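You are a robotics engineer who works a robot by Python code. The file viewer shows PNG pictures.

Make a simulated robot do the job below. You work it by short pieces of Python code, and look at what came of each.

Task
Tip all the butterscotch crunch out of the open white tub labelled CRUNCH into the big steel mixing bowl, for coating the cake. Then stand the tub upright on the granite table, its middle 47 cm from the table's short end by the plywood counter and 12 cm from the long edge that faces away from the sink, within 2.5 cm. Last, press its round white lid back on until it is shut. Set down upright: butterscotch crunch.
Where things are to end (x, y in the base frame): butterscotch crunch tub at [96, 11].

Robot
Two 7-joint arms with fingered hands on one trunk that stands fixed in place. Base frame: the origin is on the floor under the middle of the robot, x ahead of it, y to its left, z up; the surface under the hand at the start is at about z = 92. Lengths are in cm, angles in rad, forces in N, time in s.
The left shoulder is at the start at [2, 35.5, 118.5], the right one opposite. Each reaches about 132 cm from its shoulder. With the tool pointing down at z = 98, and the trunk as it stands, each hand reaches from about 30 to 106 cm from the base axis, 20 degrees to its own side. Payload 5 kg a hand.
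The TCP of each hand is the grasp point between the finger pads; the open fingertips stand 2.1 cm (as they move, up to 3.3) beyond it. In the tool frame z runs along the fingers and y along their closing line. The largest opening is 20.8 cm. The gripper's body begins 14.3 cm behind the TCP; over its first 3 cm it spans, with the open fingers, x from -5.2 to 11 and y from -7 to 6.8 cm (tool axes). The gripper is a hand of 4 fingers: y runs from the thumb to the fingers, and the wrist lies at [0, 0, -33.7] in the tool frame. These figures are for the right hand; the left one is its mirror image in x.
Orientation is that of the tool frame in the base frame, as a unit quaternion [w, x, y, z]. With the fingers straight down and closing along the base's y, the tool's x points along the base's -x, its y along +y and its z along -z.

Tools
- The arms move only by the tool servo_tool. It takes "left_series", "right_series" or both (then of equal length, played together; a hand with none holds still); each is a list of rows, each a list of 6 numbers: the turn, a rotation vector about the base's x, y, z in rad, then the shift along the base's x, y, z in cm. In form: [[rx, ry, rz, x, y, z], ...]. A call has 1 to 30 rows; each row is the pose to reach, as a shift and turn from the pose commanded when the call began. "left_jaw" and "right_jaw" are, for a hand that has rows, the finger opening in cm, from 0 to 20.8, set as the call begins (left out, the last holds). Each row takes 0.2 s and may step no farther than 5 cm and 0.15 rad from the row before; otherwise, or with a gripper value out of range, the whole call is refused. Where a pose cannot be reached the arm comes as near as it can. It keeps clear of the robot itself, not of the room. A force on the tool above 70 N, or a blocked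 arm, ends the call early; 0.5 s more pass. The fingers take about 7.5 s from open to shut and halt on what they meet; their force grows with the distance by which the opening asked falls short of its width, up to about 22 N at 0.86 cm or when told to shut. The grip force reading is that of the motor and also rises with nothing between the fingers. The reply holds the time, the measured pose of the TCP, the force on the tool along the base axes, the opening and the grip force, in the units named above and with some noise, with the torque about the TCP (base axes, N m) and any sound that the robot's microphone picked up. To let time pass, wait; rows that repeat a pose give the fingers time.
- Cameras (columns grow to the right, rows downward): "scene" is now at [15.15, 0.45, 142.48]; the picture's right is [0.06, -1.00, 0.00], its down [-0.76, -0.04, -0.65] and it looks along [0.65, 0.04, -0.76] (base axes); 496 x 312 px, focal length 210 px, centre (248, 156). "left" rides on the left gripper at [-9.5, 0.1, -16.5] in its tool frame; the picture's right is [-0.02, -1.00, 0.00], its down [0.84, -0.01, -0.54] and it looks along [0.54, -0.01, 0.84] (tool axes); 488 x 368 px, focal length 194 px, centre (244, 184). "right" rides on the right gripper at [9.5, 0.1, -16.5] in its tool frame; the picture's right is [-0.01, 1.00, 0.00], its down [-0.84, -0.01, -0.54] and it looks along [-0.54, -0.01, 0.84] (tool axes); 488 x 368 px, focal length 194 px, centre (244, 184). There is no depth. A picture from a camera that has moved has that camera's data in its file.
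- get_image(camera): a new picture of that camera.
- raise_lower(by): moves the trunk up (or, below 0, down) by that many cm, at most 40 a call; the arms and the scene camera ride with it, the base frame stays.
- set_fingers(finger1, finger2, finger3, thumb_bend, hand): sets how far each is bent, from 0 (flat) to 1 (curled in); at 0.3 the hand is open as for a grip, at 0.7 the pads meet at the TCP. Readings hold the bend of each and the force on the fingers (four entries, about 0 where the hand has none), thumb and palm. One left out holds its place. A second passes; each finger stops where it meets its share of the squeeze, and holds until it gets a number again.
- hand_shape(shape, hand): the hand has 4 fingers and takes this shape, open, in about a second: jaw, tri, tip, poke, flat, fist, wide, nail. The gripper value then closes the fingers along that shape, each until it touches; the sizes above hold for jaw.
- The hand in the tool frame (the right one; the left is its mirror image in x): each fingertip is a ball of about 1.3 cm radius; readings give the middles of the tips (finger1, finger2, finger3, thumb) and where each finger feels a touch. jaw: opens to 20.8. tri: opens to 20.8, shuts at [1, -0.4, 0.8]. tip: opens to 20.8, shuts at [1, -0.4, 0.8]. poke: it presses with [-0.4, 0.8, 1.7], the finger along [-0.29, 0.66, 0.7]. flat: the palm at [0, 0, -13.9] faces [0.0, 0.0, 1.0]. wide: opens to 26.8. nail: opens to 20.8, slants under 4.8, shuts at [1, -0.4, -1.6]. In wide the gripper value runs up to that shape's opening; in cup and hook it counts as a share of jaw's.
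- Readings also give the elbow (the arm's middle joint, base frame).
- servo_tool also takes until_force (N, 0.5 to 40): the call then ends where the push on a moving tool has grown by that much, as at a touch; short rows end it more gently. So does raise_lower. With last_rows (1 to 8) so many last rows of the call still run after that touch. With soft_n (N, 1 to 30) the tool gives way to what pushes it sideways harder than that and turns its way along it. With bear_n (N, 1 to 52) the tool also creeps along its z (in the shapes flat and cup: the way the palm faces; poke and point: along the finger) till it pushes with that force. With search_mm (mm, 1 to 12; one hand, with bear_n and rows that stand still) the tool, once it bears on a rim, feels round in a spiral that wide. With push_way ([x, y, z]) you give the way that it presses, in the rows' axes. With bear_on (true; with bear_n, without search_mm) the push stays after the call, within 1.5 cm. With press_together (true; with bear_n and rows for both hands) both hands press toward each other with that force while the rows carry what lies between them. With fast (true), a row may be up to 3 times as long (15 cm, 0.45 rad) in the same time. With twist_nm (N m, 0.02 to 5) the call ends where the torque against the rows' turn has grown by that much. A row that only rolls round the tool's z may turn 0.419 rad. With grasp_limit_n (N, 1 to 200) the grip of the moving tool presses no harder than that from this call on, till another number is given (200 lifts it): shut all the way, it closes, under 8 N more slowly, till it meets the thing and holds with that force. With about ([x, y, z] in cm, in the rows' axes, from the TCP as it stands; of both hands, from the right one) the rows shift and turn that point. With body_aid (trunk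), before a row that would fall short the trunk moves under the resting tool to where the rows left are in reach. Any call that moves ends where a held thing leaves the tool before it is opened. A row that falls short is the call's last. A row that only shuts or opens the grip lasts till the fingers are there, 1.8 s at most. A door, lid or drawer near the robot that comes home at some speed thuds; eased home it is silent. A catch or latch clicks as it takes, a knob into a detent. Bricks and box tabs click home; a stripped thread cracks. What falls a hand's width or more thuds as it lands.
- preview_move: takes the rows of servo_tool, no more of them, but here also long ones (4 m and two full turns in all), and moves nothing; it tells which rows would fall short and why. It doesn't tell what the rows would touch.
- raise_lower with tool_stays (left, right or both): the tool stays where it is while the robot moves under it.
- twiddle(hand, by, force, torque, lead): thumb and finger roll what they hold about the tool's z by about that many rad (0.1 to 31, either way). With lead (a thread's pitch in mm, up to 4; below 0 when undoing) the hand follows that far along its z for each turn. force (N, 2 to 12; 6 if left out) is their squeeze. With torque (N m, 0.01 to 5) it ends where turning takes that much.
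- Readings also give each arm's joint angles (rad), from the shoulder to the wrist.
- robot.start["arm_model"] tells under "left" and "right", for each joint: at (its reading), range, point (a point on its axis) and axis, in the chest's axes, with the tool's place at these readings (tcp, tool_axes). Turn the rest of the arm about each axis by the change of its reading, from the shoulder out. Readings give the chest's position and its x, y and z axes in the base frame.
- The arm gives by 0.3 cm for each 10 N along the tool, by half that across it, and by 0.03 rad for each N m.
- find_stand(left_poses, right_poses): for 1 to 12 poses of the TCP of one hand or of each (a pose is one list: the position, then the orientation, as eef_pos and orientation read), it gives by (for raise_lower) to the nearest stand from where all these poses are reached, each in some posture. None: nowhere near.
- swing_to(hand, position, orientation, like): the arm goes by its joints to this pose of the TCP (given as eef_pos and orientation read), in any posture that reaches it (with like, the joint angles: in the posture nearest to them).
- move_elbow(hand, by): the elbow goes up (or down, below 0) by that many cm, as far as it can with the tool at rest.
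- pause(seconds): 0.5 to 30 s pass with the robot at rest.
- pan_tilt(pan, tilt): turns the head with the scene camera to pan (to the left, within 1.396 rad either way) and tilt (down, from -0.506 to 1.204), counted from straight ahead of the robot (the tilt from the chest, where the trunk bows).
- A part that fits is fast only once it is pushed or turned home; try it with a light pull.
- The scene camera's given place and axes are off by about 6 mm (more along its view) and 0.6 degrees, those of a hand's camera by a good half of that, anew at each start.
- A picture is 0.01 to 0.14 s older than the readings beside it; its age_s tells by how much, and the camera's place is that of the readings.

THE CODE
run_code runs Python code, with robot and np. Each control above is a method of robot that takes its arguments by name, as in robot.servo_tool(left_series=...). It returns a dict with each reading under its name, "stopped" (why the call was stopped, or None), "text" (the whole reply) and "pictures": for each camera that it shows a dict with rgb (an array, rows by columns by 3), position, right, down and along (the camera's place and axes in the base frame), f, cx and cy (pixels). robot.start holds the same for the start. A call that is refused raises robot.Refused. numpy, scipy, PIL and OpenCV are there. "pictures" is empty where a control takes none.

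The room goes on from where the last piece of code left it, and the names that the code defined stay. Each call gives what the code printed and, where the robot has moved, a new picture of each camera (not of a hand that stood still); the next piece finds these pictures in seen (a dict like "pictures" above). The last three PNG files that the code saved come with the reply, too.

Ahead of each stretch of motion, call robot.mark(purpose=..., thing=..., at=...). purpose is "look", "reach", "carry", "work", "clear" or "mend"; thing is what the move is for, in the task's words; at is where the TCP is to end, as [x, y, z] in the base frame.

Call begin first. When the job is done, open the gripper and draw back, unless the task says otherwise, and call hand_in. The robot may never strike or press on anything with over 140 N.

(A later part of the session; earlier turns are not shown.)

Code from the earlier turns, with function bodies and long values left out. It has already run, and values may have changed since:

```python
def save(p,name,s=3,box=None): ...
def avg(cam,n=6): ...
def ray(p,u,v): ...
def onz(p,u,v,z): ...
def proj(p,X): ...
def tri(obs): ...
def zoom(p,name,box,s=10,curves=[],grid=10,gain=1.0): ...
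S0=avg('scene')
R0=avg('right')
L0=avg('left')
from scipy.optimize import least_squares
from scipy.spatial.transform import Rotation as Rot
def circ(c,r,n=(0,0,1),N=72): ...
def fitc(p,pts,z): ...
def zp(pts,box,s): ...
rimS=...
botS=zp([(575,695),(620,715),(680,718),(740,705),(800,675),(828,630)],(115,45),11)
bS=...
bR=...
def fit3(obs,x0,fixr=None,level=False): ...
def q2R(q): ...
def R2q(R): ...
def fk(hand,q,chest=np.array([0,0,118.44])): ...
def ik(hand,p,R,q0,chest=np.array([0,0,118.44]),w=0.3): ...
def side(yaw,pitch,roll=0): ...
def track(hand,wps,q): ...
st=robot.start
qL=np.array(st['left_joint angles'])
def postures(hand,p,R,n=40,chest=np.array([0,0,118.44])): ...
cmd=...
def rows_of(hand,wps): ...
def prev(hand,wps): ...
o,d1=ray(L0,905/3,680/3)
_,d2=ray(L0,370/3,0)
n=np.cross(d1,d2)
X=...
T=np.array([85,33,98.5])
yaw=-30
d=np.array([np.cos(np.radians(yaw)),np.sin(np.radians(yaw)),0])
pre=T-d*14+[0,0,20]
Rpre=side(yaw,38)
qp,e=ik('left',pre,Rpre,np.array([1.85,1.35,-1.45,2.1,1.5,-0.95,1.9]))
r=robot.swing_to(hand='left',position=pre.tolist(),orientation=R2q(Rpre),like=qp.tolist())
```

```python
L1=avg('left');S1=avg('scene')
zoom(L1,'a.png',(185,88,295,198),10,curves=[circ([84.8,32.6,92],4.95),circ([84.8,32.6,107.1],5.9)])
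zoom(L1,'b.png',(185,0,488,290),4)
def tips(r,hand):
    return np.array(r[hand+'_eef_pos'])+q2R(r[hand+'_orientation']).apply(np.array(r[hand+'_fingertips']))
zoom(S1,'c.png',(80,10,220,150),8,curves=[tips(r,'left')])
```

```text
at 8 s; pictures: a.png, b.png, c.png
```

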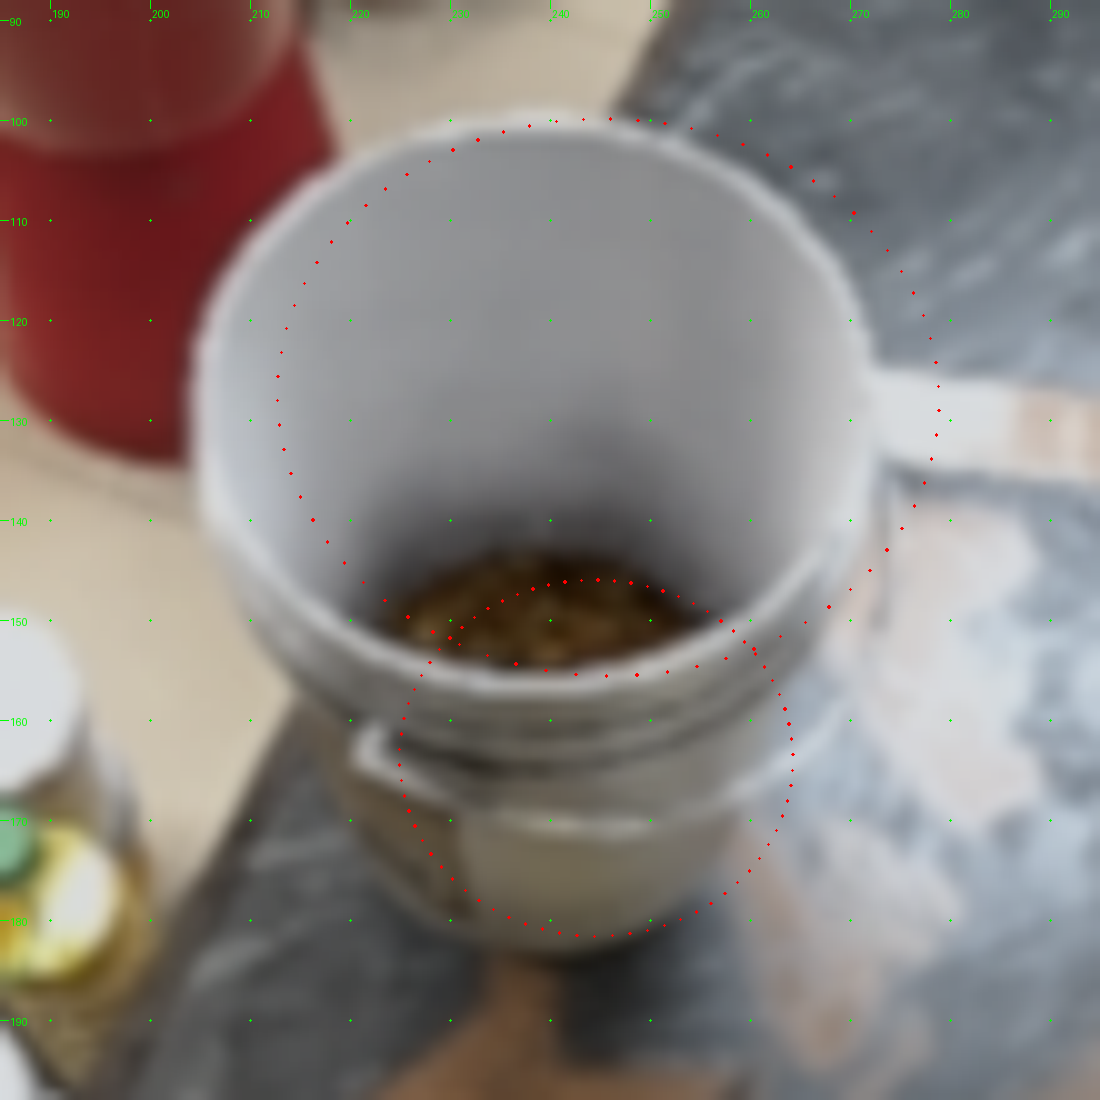

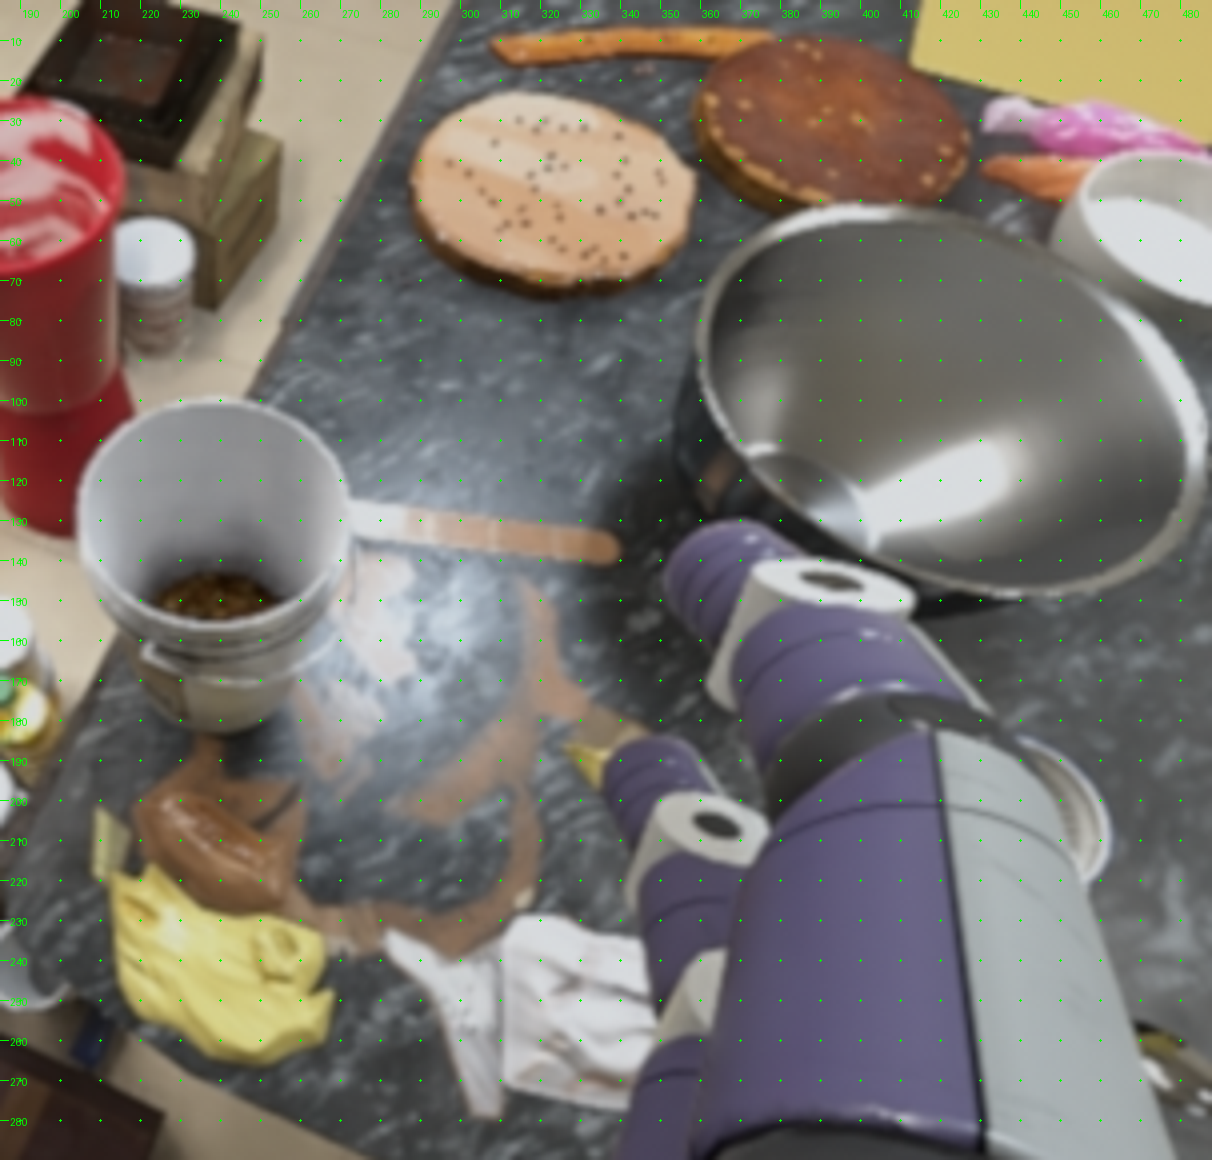

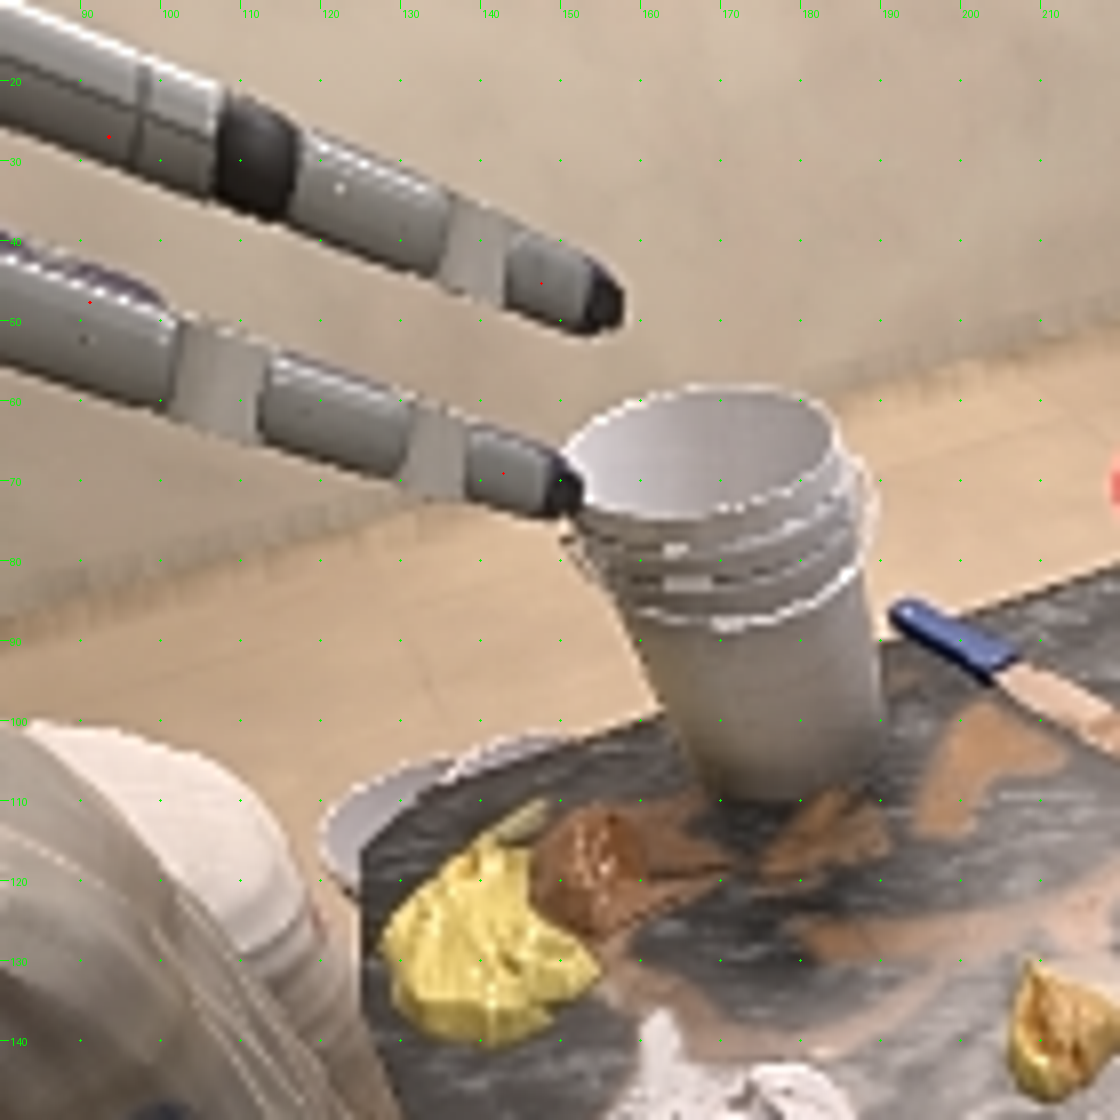

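```python
rimL=zp([(189,400),(205,305),(265,222),(350,155),(450,117),(550,107),(660,128),(760,175),(835,260),(875,360),(877,450),(845,545),(770,625),(680,672),(560,695),(450,688),(340,645),(255,580),(203,495)],(185,88),10)
botL=zp([(385,870),(440,920),(500,946),(560,952),(630,940),(690,900),(725,850)],(185,88),10)
bL=zp([(697,345),(712,275),(765,225),(850,204),(950,215),(1050,255),(1140,315),(1195,390),(1206,450),(1180,525),(1110,578),(1020,596),(930,588),(740,450),(708,395)],(185,0),4)
def corr(p,c):
    # c: shift (3) and turn (3) in the camera's own axes
    M=np.array([p['right'],p['down'],p['along']]).T
    U,_,Vt=np.linalg.svd(M);M=U@Vt
    M2=M@Rot.from_rotvec(c[3:]).as_matrix()
    q=dict(p);q['position']=p['position']+M@c[:3];q['right'],q['down'],q['along']=M2.T
    return q
def cres(p,pts,c,r,n=(0,0,1)):
    n=np.array(n,float);n/=np.linalg.norm(n)
    a=np.cross(n,[1,0.3,0]);a/=np.linalg.norm(a);b=np.cross(n,a)
    K=np.array([[p['f'],0,p['cx']],[0,p['f'],p['cy']],[0,0,1]]);M=np.array([p['right'],p['down'],p['along']])
    H=K@M@np.array([a*r,b*r,np.array(c)-p['position']]).T
    Hi=np.linalg.inv(H);C=Hi.T@np.diag([1,1,-1.])@Hi
    x=np.c_[np.array(pts),np.ones(len(pts))]
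    Cx=x@C
    return np.sum(Cx*x,1)/(2*np.linalg.norm(Cx[:,:2],axis=1))
tp=tips(r,'left')
tipS=[((80+588/8,10+298/8),tp[3]),((80+550/8,10+484/8),tp[2])]
PTS=[[('S',S0,(115+1320/11+8.8,45+0)),]]
PTS=[[('S',S0,(225+212/11,55+655/11)),('L',L1,(185+620/4,548/4))],
     [('S',S0,(80+660/8,10+1008/8)),('L',L1,(185+385/4,932/4))],
     [('S',S0,(447/3,475/3)),('L',L1,(185+487/4,1117/4)),('R',R0,(225+1243/6,90+65/6)),('L',L0,(1242/3,173/3))],
     [('S',S0,(225+1025/11,55+762/11)),('R',R0,(225+42/6,90+265/6))],
     [('S',S0,(537/3,822/3)),('L',L0,(1270/3,506/3))]]
sig={'S':np.r_[.4,.4,.7,[.008]*3],'L':np.r_[.22,.22,.35,[.0045]*3],'R':np.r_[.22,.22,.35,[.0045]*3]}
def base_res(x):
    C={'S':x[0:6],'L':x[6:12],'R':x[12:18]}
    tx,ty,tz,tr,zb,br=x[18:24];bw=x[24:28]
    out=[C[k]/sig[k] for k in C]
    s,l,r_=corr(S0,C['S']),corr(L1,C['L']),corr(R0,C['R'])
    w=1/0.8
    out+=[w*cres(s,rimS,[tx,ty,tz],tr-0.1),w*cres(l,rimL,[tx,ty,tz],tr),w*cres(s,botS,[tx,ty,zb],br),w*cres(l,botL,[tx,ty,zb],br)]
    out+=[w*cres(s,bS,bw[:3],bw[3]),w*cres(l,bL,bw[:3],bw[3]),w*cres(r_,bR,bw[:3],bw[3])]
    for uv,X in tipS: out.append((proj(s,X)[0]-uv)/1.0)
    for i,ob in enumerate(PTS):
        X=np.r_[x[28+2*i:30+2*i],zb+[0.2,0.2,0.1,0.3,0][i]]
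        for k,p,uv in ob: out.append((proj(corr(p,C[k]),X)[0]-uv)/1.5)
    return np.concatenate(out)
x0=np.r_[np.zeros(18),85,33.5,107,6,92,5,75,-5,104,13.1,np.concatenate([onz(ob[0][1],*ob[0][2],92)[:2] for ob in PTS])]
sol=least_squares(base_res,x0,x_scale='jac');X0=sol.x
np.set_printoptions(precision=3)
print(X0[:6],X0[6:12],X0[12:18],X0[18:24],X0[24:28],X0[28:],np.std(sol.fun),sep='\n')
print(np.sqrt(np.diag(np.linalg.inv(sol.jac.T@sol.jac)))[18:28])
np.set_printoptions(precision=2)
CS,CL,CR=X0[:6],X0[6:12],X0[12:18]
s_,l_,r_=corr(S0,CS),corr(L1,CL),corr(R0,CR)
zt=X0[22]
print('lump',tri([(s_,80+590/8,10+835/8),(l_,185+185/4,820/4)]))
print('glove',tri([(s_,80+488/8,10+845/8),(l_,185+150/4,870/4)]),tri([(s_,80+598/8,10+972/8),(l_,185+322/4,935/4)]))
E=[onz(l_,185+u/4,v/4,zt) for u,v in [(440,20),(330,245),(255,390),(110,665),(20,840)]]+[onz(r_,225+u/6,90+v/6,zt) for u,v in [(720,712),(320,852)]]
print('far edge',np.array(E))
E2=[onz(l_,185+u/4,v/4,zt) for u,v in [(130,1045),(360,1158)]]+[onz(corr(L0,CL),u/3,v/3,zt) for u,v in [(1132,10),(1232,400)]]
print('short end',np.array(E2))
for EE in (E,E2):
    A=np.array(EE)[:,:2];c=A.mean(0);n=np.linalg.svd(A-c)[2][1];print(n,(np.array([96,11])-c)@n)
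```

```text
[-0.303 -0.285 -0.132  0.001 -0.012 -0.008]
[ 0.019  0.172 -0.178 -0.003  0.003  0.003]
[-0.003  0.131 -0.035 -0.001  0.001  0.001]
[ 84.692  33.957 107.578   6.088  92.28    4.998]
[ 74.957  -4.755 104.403  13.014]
[ 78.547   6.889  65.478  34.089  55.108  34.564  75.359 -20.389  24.336  16.349]
0.5705736618732911
[0.27  0.181 0.239 0.064 0.32  0.14  0.222 0.191 0.246 0.074]
lump (array([76.33, 40.84, 92.8 ]), [np.float64(0.12432482670007901), np.float64(0.12432482670008776)])
glove (array([74.31, 44.18, 93.86]), [np.float64(0.4971905792213153), np.float64(0.4971905792213121)]) (array([67.1 , 37.26, 92.65]), [np.float64(0.018608465001225788), np.float64(0.01860846500122596)])
far edge [[129.93 -14.25  92.28]
 [111.19   9.14  92.28]
 [101.72  21.39  92.28]
 [ 87.48  40.08  92.28]
 [ 80.16  49.49  92.28]
 [ 97.07  28.48  92.28]
 [114.68   6.15  92.28]]
short end [[67.31 49.   92.28]
 [56.81 41.33 92.28]
 [64.44 46.92 92.28]
 [36.42 26.2  92.28]]
[0.79 0.62] -11.236785830759116
[ 0.59 -0.8 ] 47.63813997536912
at 8 s; pictures: none, as the robot has not moved
```

```python
from scipy.interpolate import PchipInterpolator, CubicSpline
def path(hand,wps,v=3.0,w=0.10,n=None,ease=True):
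    p0,R0_=cmd[hand]
    Ps=np.array([p0]+[np.array(p,float) for p,_ in wps]);Rs=[R0_]+[R for _,R in wps]
    Q=[Rs[0].as_quat()]
    for R in Rs[1:]:
        q=R.as_quat();Q.append(q if q@Q[-1]>0 else -q)
    seg=[max(np.linalg.norm(Ps[i+1]-Ps[i])/v,(Rs[i+1]*Rs[i].inv()).magnitude()/w,1e-3) for i in range(len(wps))]
    t=np.r_[0,np.cumsum(seg)]
    fp=PchipInterpolator(t,Ps);fq=PchipInterpolator(t,np.array(Q))
    if n is None: n=int(np.ceil(t[-1]))+(2 if ease else 0)
    sp=np.ones(n)
    if ease:
        k=np.arange(n);sp=np.minimum(1,np.minimum(k+1,n-k)/3.0)
    s=np.cumsum(sp)/sp.sum()*t[-1]
    return [(fp(x),Rot.from_quat(fq(x))) for x in s]
def show(r,hand='left'):
    print('stopped',r['stopped'],'t',r['time_s'])
    for k in ['eef_pos','orientation','contact_force','moment','gripper_width','finger_force','finger forces','fingertips','joint angles','elbow']:
        print(' ',k,r.get(hand+'_'+k))
    for k in r:
        if k not in st and k!='pictures': print('  *',k,r[k])
def play(hand,pts,jaw=None,**kw):
    for i in range(0,len(pts),30):
        ch=pts[i:i+30]
        a={hand+'_series':rows_of(hand,ch)}
        if jaw is not None and i==0: a[hand+'_jaw']=jaw
        r=robot.servo_tool(**a,**kw)
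        if r['stopped']:
            cmd[hand]=(np.array(r[hand+'_eef_pos']),q2R(r[hand+'_orientation']));break
        cmd[hand]=(np.array(ch[-1][0]),ch[-1][1])
    return r
TUB=np.array([84.7,33.95]);ZT=92.2
Rg=side(-30,20);zg=Rg.apply([0,0,1])
G=np.r_[TUB,98.0]-1.3*zg
pts=path('left',[(G-d*7+[0,0,5],side(-30,23)),(G,Rg)],v=2.5)
print(len(pts),G,prev('left',pts)['text'])
robot.mark(purpose='reach',thing='white tub labelled CRUNCH',at=G.tolist())
r=play('left',pts,jaw=16.0);show(r)
```

```text
12 [83.64 34.56 98.44] every row is in reach
left fingertips at the last pose, as now bent (base frame): [[91.0, 43.8, 100.9], [89.3, 44.8, 95.4], [77.6, 24.5, 95.4], [79.3, 23.6, 100.9]]
stopped None t 10.3
  eef_pos [83.53, 34.69, 98.52]
  orientation [0.553, 0.213, 0.792, -0.148]
  contact_force [-0.4, -0.6, -0.9]
  moment [0.0, -0.07, 0.03]
  gripper_width 15.53
  finger_force 0.1
  finger forces [0.0, 0.0, 0.0, 0.0, 0.1, 0.0]
  fingertips [[-2.81, 9.15, 0.78], [2.92, 9.17, 0.8], [2.89, -9.21, 0.78], [-2.91, -9.3, 0.89]]
  joint angles [1.325, 1.236, -1.464, 2.063, 0.648, -0.407, 2.426]
  elbow [21.85, 82.39, 114.17]
  * left joints allow a turn about the tool's z of [6.283, -2.094]
at 10 s; pictures: scene, left
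```

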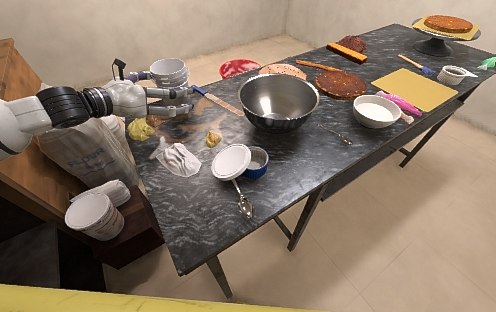

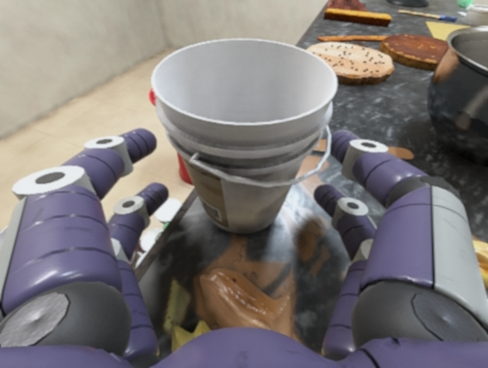

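```python
L2=avg('left');S2=avg('scene');r2=r
zoom(corr(L2,CL),'a.png',(120,20,380,260),5,curves=[circ([*TUB,92.28],5.0),circ([*TUB,107.58],6.09),tips(r,'left')],grid=20)
zoom(corr(S2,CS),'b.png',(90,40,220,140),10,curves=[tips(r,'left')])
```

```text
at 10 s; pictures: a.png, b.png
```

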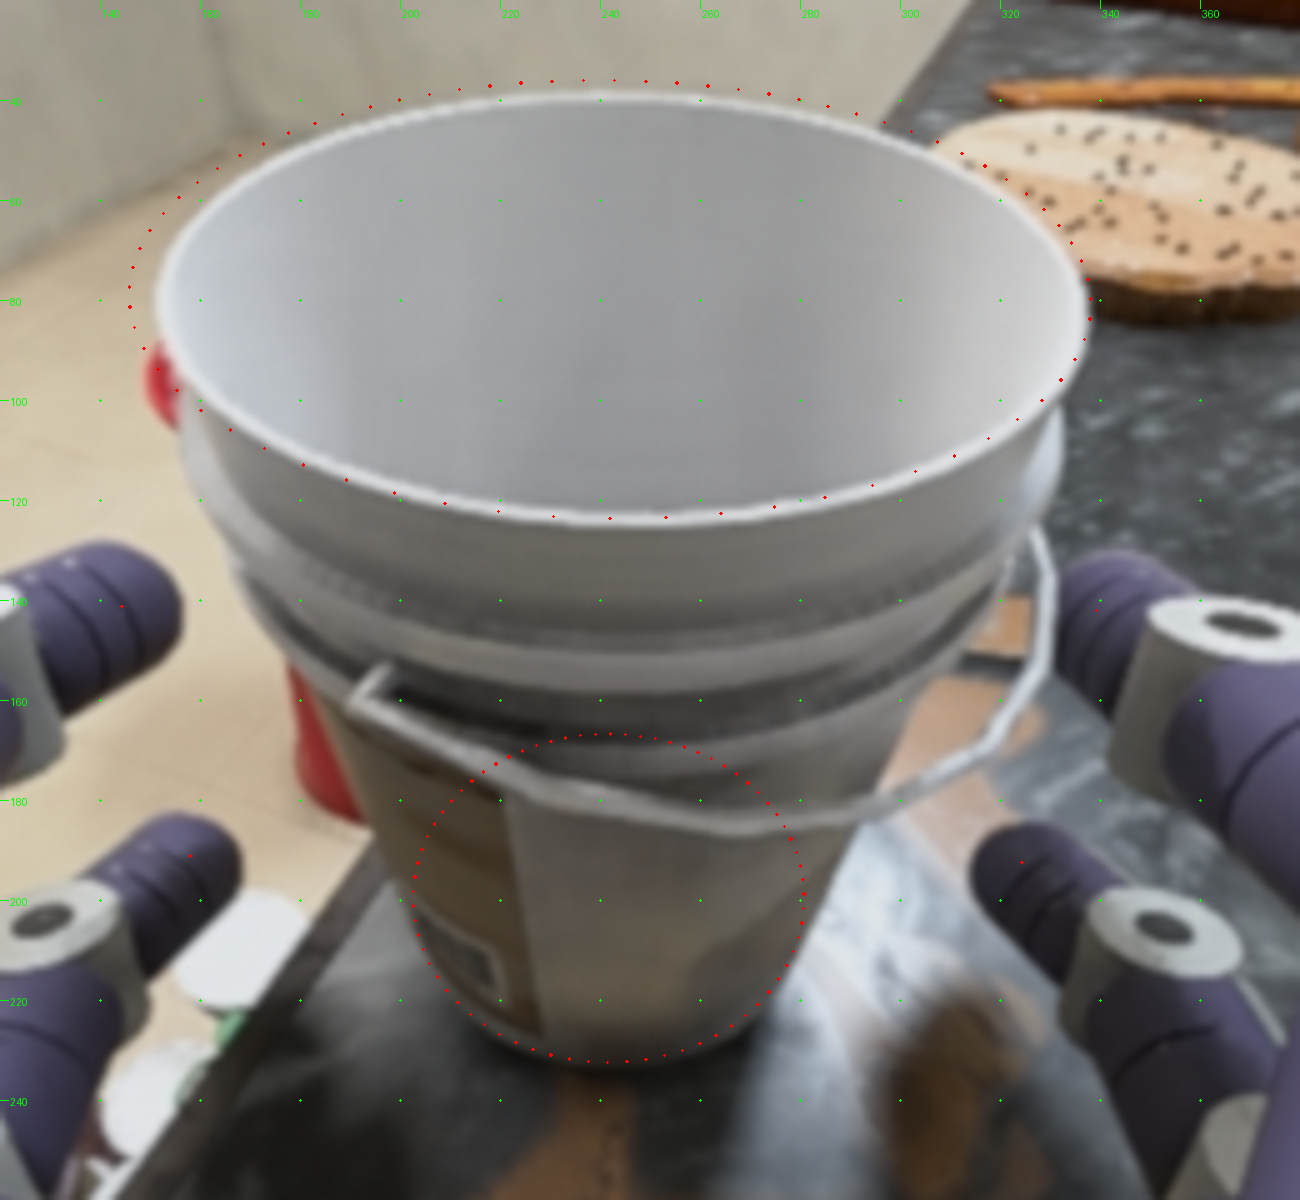

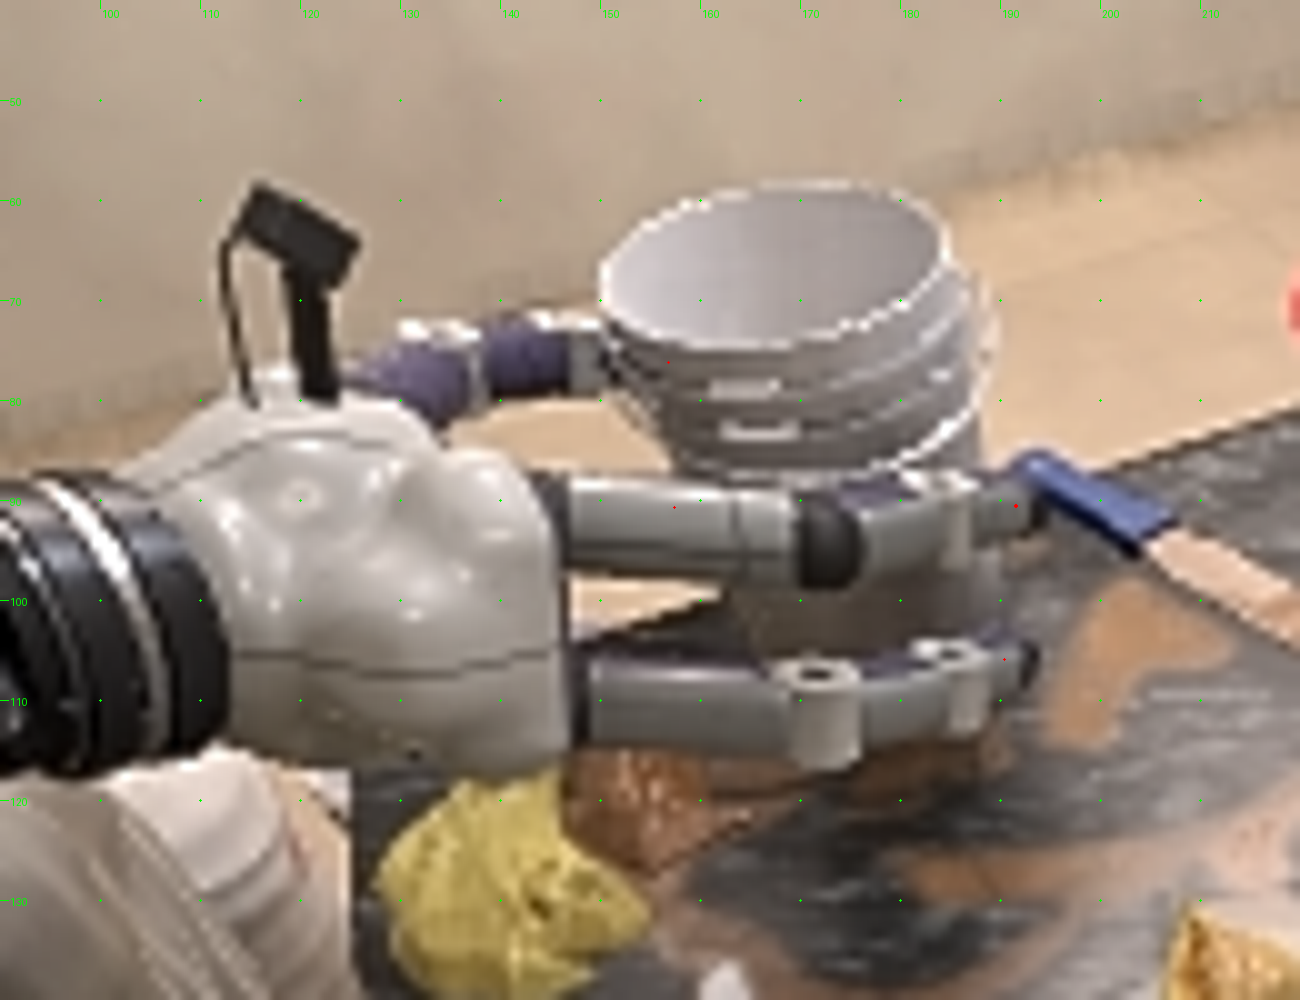

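```python
G2=G+d*1.1+[0,0,-0.3]
pts=path('left',[(G2,Rg)],n=3,ease=False)+[(G2,Rg)]*2
robot.mark(purpose='reach',thing='white tub labelled CRUNCH',at=G2.tolist())
r=play('left',pts,jaw=0,grasp_limit_n=18);show(r)
```

```text
stopped None t 11.8
  eef_pos [84.6, 34.0, 98.15]
  orientation [0.554, 0.212, 0.791, -0.147]
  contact_force [0.0, 0.0, 0.2]
  moment [0.04, -0.03, -0.05]
  gripper_width 12.28
  finger_force 0.0
  finger forces [0.0, 0.1, 0.1, 0.1, 0.0, 0.1]
  fingertips [[-2.8, 7.11, 0.79], [2.95, 6.98, 0.79], [2.91, -7.01, 0.8], [-2.92, -7.78, 0.78]]
  joint angles [1.312, 1.211, -1.454, 2.042, 0.632, -0.41, 2.435]
  elbow [22.63, 81.56, 113.66]
  * left_mean force [0.13, 0.19, 0.03]
  * right_mean force [0.26, -0.22, 0.18]
  * left joints allow a turn about the tool's z of [6.283, -2.094]
at 12 s; pictures: scene, left
```

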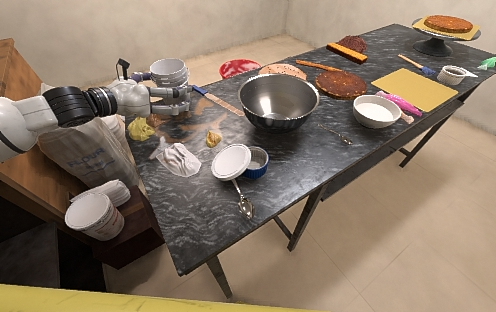

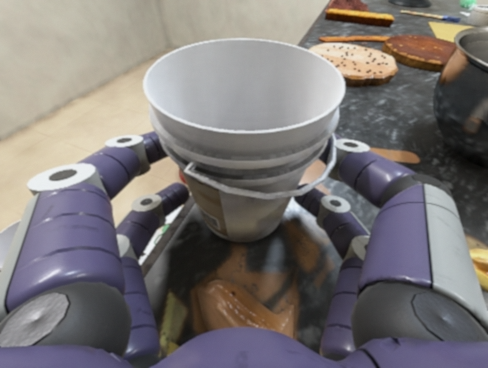

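```python
r=robot.get_image(camera='left');print(r['text'])
L3=avg('left',4);S3=avg('scene',4)
zoom(corr(L3,CL),'a.png',(110,20,390,270),5,curves=[circ([*TUB,92.28],5.0),circ([*TUB,107.5],5.95)],grid=20)
zoom(corr(S3,CS),'b.png',(90,40,220,140),10)
```

```text
taken
at 12 s; pictures: a.png, b.png
```

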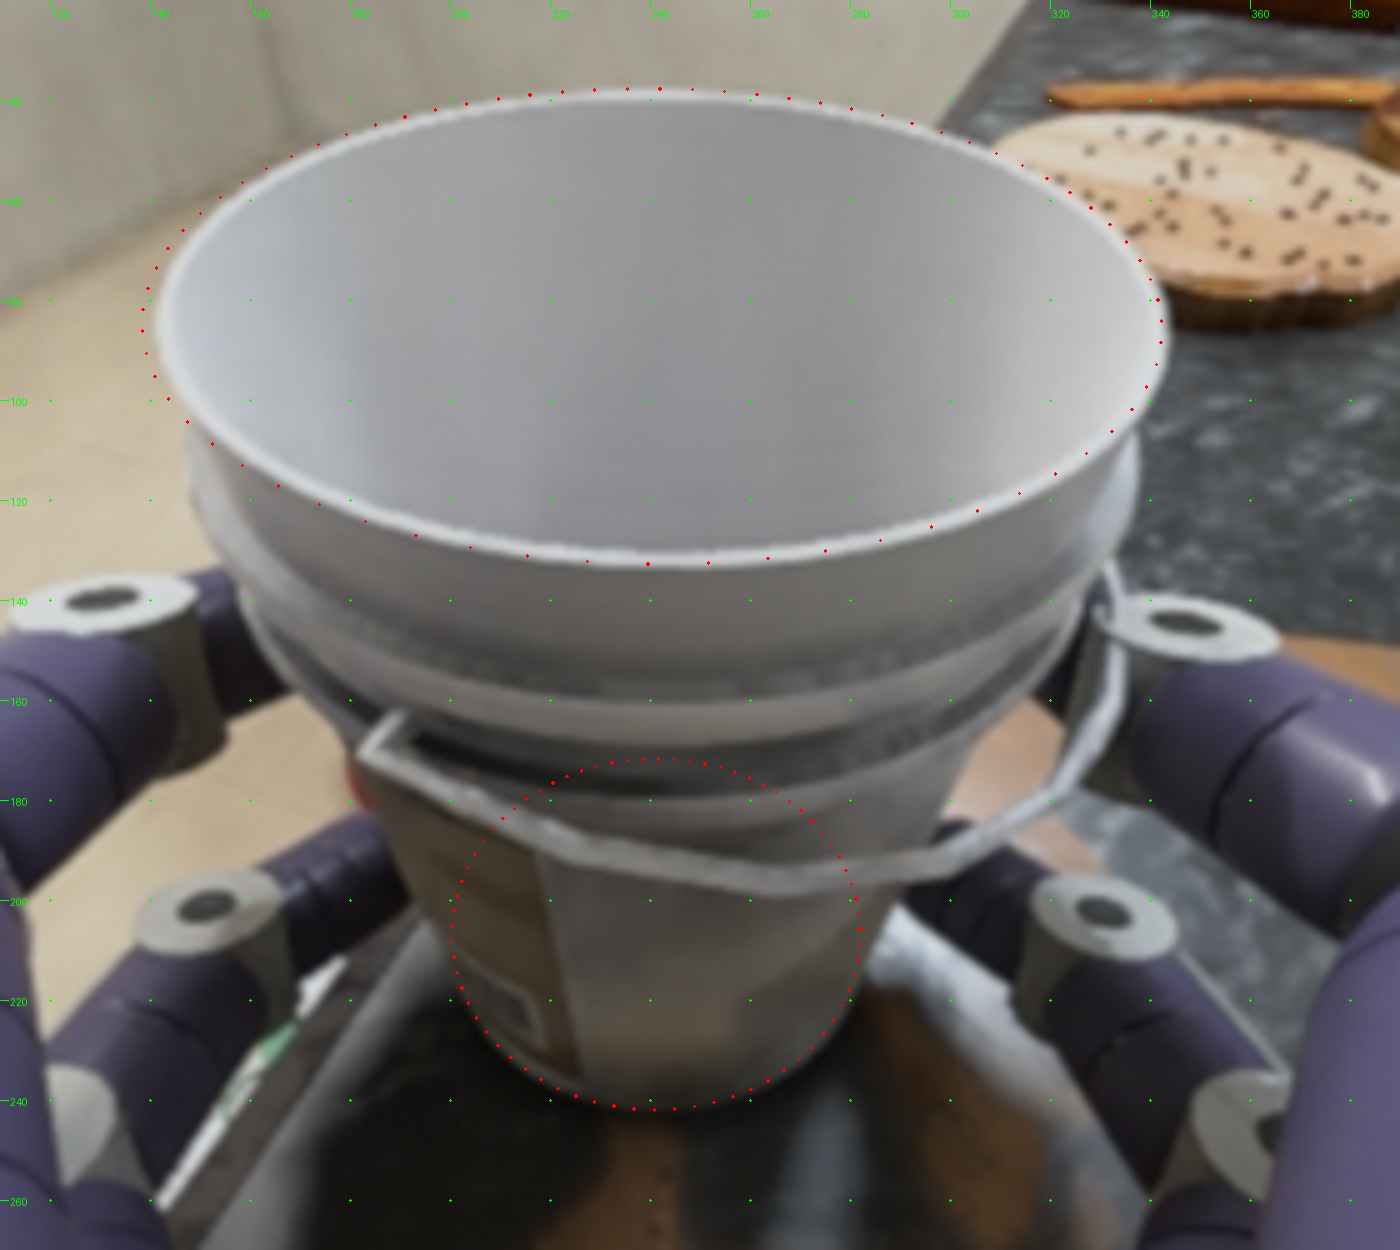

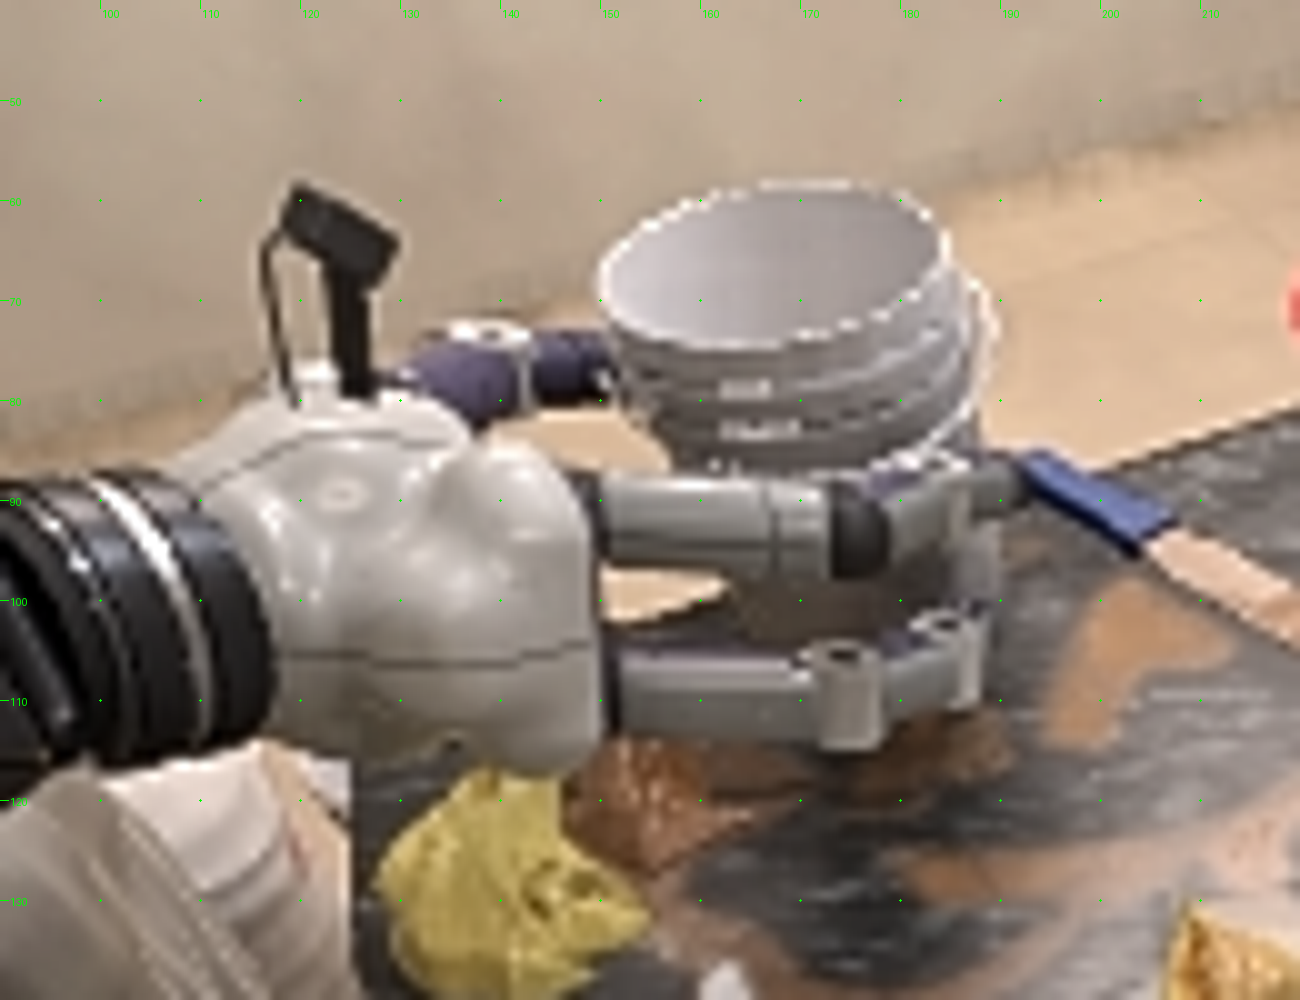

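```python
r=robot.pause(seconds=0.5);show(r)
```

```text
stopped None t 12.8
  eef_pos [84.61, 34.02, 98.16]
  orientation [0.555, 0.212, 0.791, -0.147]
  contact_force [-0.7, 0.0, -0.1]
  moment [0.03, 0.11, -0.01]
  gripper_width 10.25
  finger_force 18.3
  finger forces [7.0, 6.5, 11.0, 0.0, 2.8, 0.0]
  fingertips [[-2.88, 6.05, 0.79], [2.93, 5.98, 0.81], [2.87, -6.2, 0.85], [-2.85, -6.69, 0.83]]
  joint angles [1.312, 1.211, -1.454, 2.042, 0.632, -0.41, 2.435]
  elbow [22.63, 81.56, 113.66]
  * left_mean force [0.21, 0.39, 0.21]
  * left_touch [[-2.87, 4.97, 0.49], [2.85, 4.9, 1.0], [2.81, -5.18, 1.0], [-2.89, -5.85, -0.13]]
  * right_mean force [-0.16, 0.04, -0.24]
at 13 s; pictures: scene, left
```

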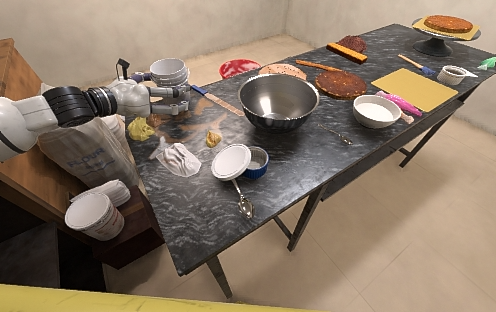

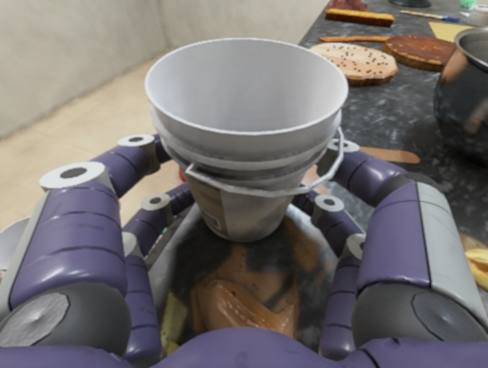

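```python
BOWL=np.array([74.95,-4.75,104.4]);BR=13.05
rim_t=Rg.inv().apply(np.array([84.63,33.75,107.5])-G2);ax_t=Rg.inv().apply([0,0,1.])
def hand_spheres():
    S=[]
    for sx in (-2.9,2.9):
        for sy in (-1,1):
            K=np.array([[sx,5*sy,-14],[sx,8.6*sy,-7],[sx,8*sy,-2.5],[sx,6.3*sy,.8]])
            for a,b,rr in zip(K[:-1],K[1:],[2.3,1.9,1.5]):
                for s in np.linspace(0,1,4): S.append([*(a+(b-a)*s),rr])
            for z in (-15,-18,-21): S.append([sx,4.6*sy,z,3.0])
    for z in range(-22,-40,-3): S.append([0,0,z,6.5])
    S.append([-10,0,-17.5,3.5])
    return np.array(S)
HS=hand_spheres()
TS=np.concatenate([np.c_[circ(rim_t-ax_t*h,rr,ax_t,24),np.full(24,.1)] for h,rr in [(0,6),(2,6.4),(4.5,7.2),(8,5.5),(11,5.3),(15.3,5)]])
def clear(p,R,S):
    W=p+R.apply(S[:,:3]);dr=np.linalg.norm(W[:,:2]-BOWL[:2],axis=1)-BR
    return np.min(np.hypot(dr,W[:,2]-BOWL[2])-S[:,3])
def lipinfo(p,R):
    a=R.apply(ax_t);dn=np.array([0,0,-1.])+a*a[2];dn/=max(np.linalg.norm(dn),1e-6)
    return p+R.apply(rim_t)+5.9*dn,np.degrees(np.arccos(a[2])),a[:2]/max(np.linalg.norm(a[:2]),1e-6)
def pourpose(yaw,pitch,roll,back,z):
    R=side(yaw,pitch,roll);lip,t,h=lipinfo(np.zeros(3),R)
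    return (np.r_[BOWL[:2]-h*back,z]-lip,R)
W_lift=[(G2+[0,-0.5,4],Rg),(np.array([84.0,26,105.5]),side(-29,19,5)),(np.array([83.2,19,109]),side(-28,18,25))]
W_pour=[pourpose(-25,15,60,8,111),pourpose(-22,11,90,5,110.5),pourpose(-20,8,110,4.5,108.8),pourpose(-19,6,130,4,107.2),pourpose(-18,4,152,3,106.8)]
allp=path('left',W_lift+W_pour)
for p,R in allp[::2]+[allp[-1]]:
    lip,t,h=lipinfo(p,R);print(p,'lip',lip,round(t),'clear hand',round(clear(p,R,HS),1),'tub',round(clear(p,R,TS),1))
print(prev('left',W_lift+W_pour)['text'])
track('left',[cmd['left']]+W_lift+W_pour,np.array(r['left_joint angles']))
robot.mark(purpose='carry',thing='white tub labelled CRUNCH',at=W_lift[-1][0].tolist())
r=play('left',path('left',W_lift,v=2.2));show(r)
```

```text
code17:22: RuntimeWarning: invalid value encountered in arccos
  return p+R.apply(rim_t)+5.9*dn,np.degrees(np.arccos(a[2])),a[:2]/max(np.linalg.norm(a[:2]),1e-6)
Traceback (most recent call last):
  File "code17", line 30, in <module>
    lip,t,h=lipinfo(p,R);print(p,'lip',lip,round(t),'clear hand',round(clear(p,R,HS),1),'tub',round(clear(p,R,TS),1))
                                           ~~~~~^^^
ValueError: cannot convert float NaN to integer
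at 13 s; pictures: none, as the robot has not moved
```

```python
def lipinfo(p,R):
    a=R.apply(ax_t);dn=np.array([0,0,-1.])+a*a[2];dn/=max(np.linalg.norm(dn),1e-6)
    return p+R.apply(rim_t)+5.9*dn,np.degrees(np.arccos(np.clip(a[2],-1,1))),a[:2]/max(np.linalg.norm(a[:2]),1e-6)
for p,R in allp[::2]+[allp[-1]]:
    lip,t,h=lipinfo(p,R);print(p,'lip',lip,round(t),'clear hand',round(clear(p,R,HS),1),'tub',round(clear(p,R,TS),1))
print(prev('left',W_lift+W_pour)['text'])
track('left',[cmd['left']]+W_lift+W_pour,np.array(r['left_joint angles']))
```

```text
[84.59 33.97 99.3 ] lip [ 84.63  33.71 108.66] 0 clear hand 17.9 tub 19.3
[ 84.54  32.55 103.14] lip [ 80.37  28.07 112.46] 0 clear hand 16.5 tub 18.2
[ 84.04  26.38 105.33] lip [ 79.64  21.22 114.19] 4 clear hand 10.7 tub 12.7
[ 83.48  22.04 107.6 ] lip [ 78.63  15.51 115.26] 14 clear hand 7.0 tub 9.1
[ 83.24  18.4  109.17] lip [ 77.65  10.66 114.98] 26 clear hand 4.2 tub 6.6
[ 84.46  15.09 109.88] lip [ 78.26   6.64 113.76] 37 clear hand 2.0 tub 4.7
[ 86.25  12.17 110.4 ] lip [ 79.54   3.41 112.18] 48 clear hand 0.7 tub 3.6
[ 87.     9.92 111.21] lip [ 79.99   1.22 110.88] 59 clear hand 0.3 tub 3.1
[ 86.34   8.34 113.11] lip [ 79.36  -0.05 110.64] 70 clear hand 1.1 tub 3.9
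[ 85.18   7.02 115.29] lip [ 78.54  -0.75 110.75] 81 clear hand 2.2 tub 5.4
[ 84.21   5.67 116.47] lip [ 78.15  -1.22 110.06] 92 clear hand 2.5 tub 5.8
[ 83.3    4.33 117.14] lip [ 78.07  -1.43 109.09] 103 clear hand 2.7 tub 5.7
[ 82.28   2.71 117.4 ] lip [ 78.    -1.7  108.04] 113 clear hand 2.9 tub 5.8
[ 81.12   0.88 117.55] lip [ 77.94  -2.07 107.23] 124 clear hand 3.4 tub 6.2
[ 79.72  -1.   117.76] lip [ 77.79  -2.52 106.83] 134 clear hand 3.9 tub 6.9
[ 78.37  -2.62 117.95] lip [ 77.6   -3.1  106.78] 142 clear hand 3.2 tub 7.9
[ 78.08  -2.95 117.99] lip [ 77.55  -3.26 106.8 ] 143 clear hand 3.1 tub 8.1
every row is in reach
left fingertips at the last pose, as now bent (base frame): [[76.8, -9.5, 118.2], [78.0, -7.0, 123.2], [80.9, 3.3, 117.6], [79.8, 1.2, 112.3]]
[ 84.59  33.51 102.14] [ 1.4   1.21 -1.47  2.06  0.75 -0.45  2.37] 0.0 elbow [ 23.07  81.96 115.14]
[ 84.   26.  105.5] [ 1.4   1.1  -1.42  2.12  0.61 -0.62  2.46] 0.0 elbow [ 28.03  79.33 114.65]
[ 83.2  19.  109. ] [ 1.5   0.98 -1.47  2.16  0.52 -0.77  2.27] 0.0 elbow [ 33.26  75.91 116.73]
[ 87.01  10.16 111.07] [ 1.64  0.77 -1.62  2.07  0.36 -0.88  1.91] 0.0 elbow [ 41.21  68.2  120.83]
[ 84.65   6.34 116.01] [ 1.8   0.67 -1.75  2.11  0.29 -1.02  1.59] 0.0 elbow [ 43.17  64.4  127.49]
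[ 83.02   3.92 117.25] [ 1.89  0.59 -1.84  2.14  0.23 -1.12  1.4 ] 0.0 elbow [ 44.36  60.98 131.41]
[ 81.05   0.79 117.56] [ 1.98  0.49 -1.95  2.15  0.21 -1.21  1.19] 0.0 elbow [ 45.3   56.35 135.82]
[ 78.08  -2.95 117.99] [ 2.09  0.35 -2.04  2.17  0.23 -1.32  0.97] 0.0 elbow [ 45.43  49.7  141.31]
at 13 s; pictures: scene
```

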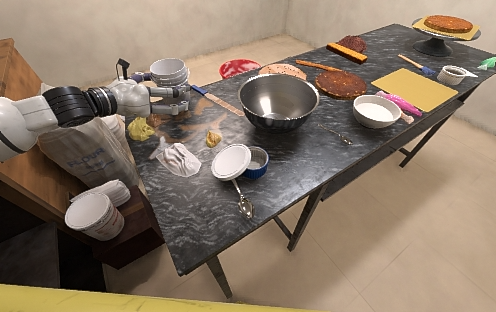

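```python
W_lift=[(G2+[0,-0.5,4],Rg),(np.array([84.7,26,107.5]),side(-29,19,4)),(np.array([85.0,19,111.5]),side(-28,18,20))]
W_pour=[pourpose(-25,15,60,7.5,114),pourpose(-23,11,90,5,111),pourpose(-22,8,110,4.5,109.2),pourpose(-22,6,130,4,107.4),pourpose(-22,4,152,3,107.0)]
robot.mark(purpose='carry',thing='white tub labelled CRUNCH',at=W_lift[-1][0].tolist())
r=play('left',path('left',W_lift,v=2.2));show(r)
def tubcurves(r):
    p=np.array(r['left_eef_pos']);R=q2R(r['left_orientation'])
    return [circ(p+R.apply(rim_t),5.92,R.apply(ax_t)),circ(p+R.apply(rim_t-ax_t*15.25),5.0,R.apply(ax_t))]
L4=avg('left',2)
zoom(corr(L4,CL),'a.png',(110,20,390,270),3,curves=tubcurves(r),grid=20)
```

```text
stopped None t 15.7
  eef_pos [85.14, 19.0, 111.62]
  orientation [0.587, 0.326, 0.739, -0.042]
  contact_force [0.7, -0.4, -1.1]
  moment [0.0, 0.01, 0.02]
  gripper_width 9.96
  finger_force 17.8
  finger forces [17.3, 16.6, 19.6, 0.0, 15.6, 0.1]
  fingertips [[-2.89, 6.0, 0.76], [2.95, 5.73, 0.82], [2.87, -6.2, 0.85], [-2.92, -6.45, 0.83]]
  joint angles [1.557, 0.963, -1.473, 2.112, 0.595, -0.761, 2.32]
  elbow [33.98, 75.41, 118.02]
  * left_touch [[-2.84, 5.03, 0.62], [2.76, 4.9, 1.12], [2.77, -5.11, 1.0], [-2.9, -5.81, -0.12]]
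  * left joints allow a turn about the tool's z of [6.283, -2.094]
at 16 s; pictures: scene, left, a.png
```

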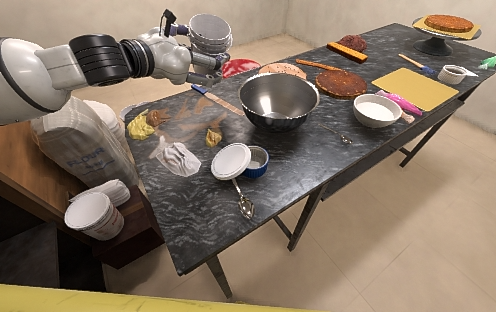

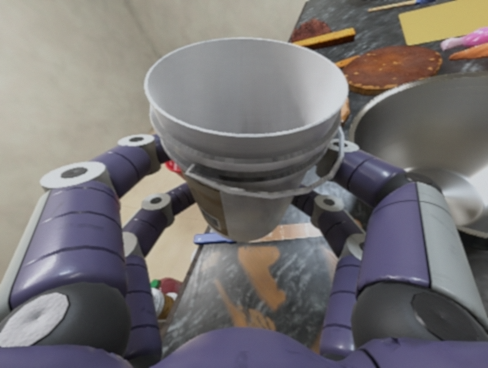

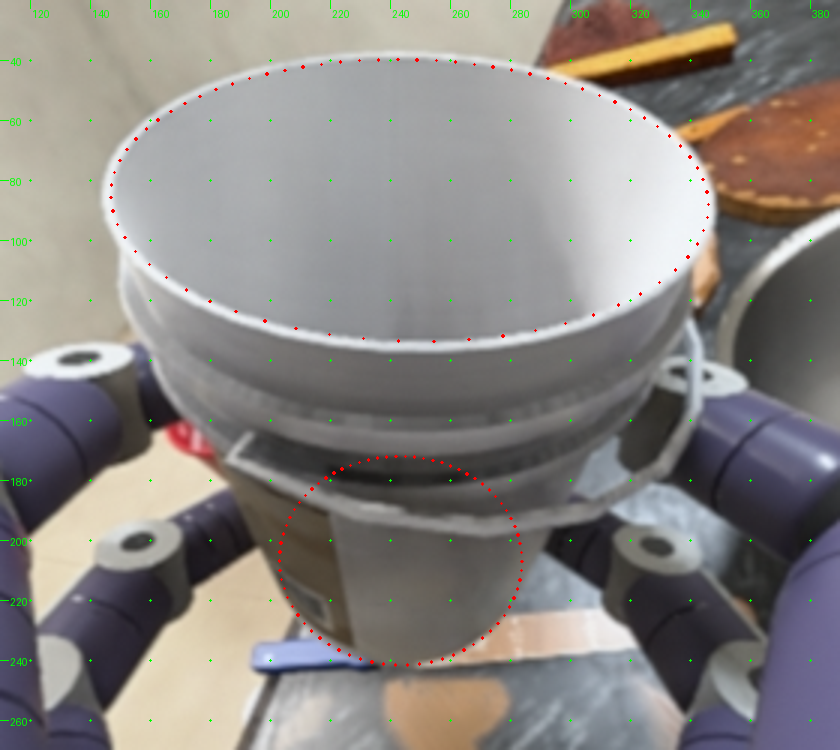

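```python
dense=path('left',W_pour,n=400,ease=False)
tl=np.array([lipinfo(*x)[1] for x in dense])
ts=[];t=tl[0];k=0
while t<tl[-1]-0.3:
    k+=1;t+=min(2.5*k,np.interp(t,[0,70,95,150],[6,6,2.2,2.2]));ts.append(min(t,tl[-1]))
pour=[dense[int(np.argmin(abs(tl-t)))] for t in ts]
print(len(pour),np.round(ts),min(clear(p,R,HS) for p,R in pour),min(clear(p,R,TS) for p,R in pour))
robot.mark(purpose='work',thing='butterscotch crunch into the big steel mixing bowl',at=pour[-1][0].tolist())
r=play('left',pour[:28]);show(r)
R5=avg('right',2);S5=avg('scene',2)
zoom(R5,'a.png',(200,80,400,260),5,grid=0)
zoom(S5,'b.png',(190,0,350,150),6,grid=0)
```

```text
38 [ 22.  27.  33.  39.  45.  51.  57.  63.  69.  75.  80.  85.  88.  92.  94.  97.  99. 101. 103. 105. 108. 110. 112. 114. 116. 119. 121. 123. 125. 127. 130.
 132. 134. 136. 138. 141. 143. 143.] 2.3212265103603875 5.692073065535462
stopped None t 21.9
  eef_pos [81.61, 0.68, 117.68]
  orientation [0.398, 0.72, 0.193, 0.535]
  contact_force [0.8, -0.1, -1.5]
  moment [0.02, -0.02, 0.0]
  gripper_width 9.96
  finger_force 18.0
  finger forces [17.1, 16.9, 19.8, 0.0, 15.5, 0.0]
  fingertips [[-2.89, 6.0, 0.76], [2.95, 5.73, 0.82], [2.87, -6.2, 0.85], [-2.92, -6.45, 0.83]]
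  joint angles [2.0, 0.511, -1.969, 2.147, 0.192, -1.131, 1.229]
  elbow [44.79, 57.73, 136.47]
  * left_touch [[-2.86, 5.02, 0.61], [2.85, 4.89, 1.04], [2.8, -5.19, 0.98], [-2.9, -5.87, -0.19]]
  * left joints allow a turn about the tool's z of [4.887, -3.665]
at 22 s; pictures: scene, left, a.png, b.png
```

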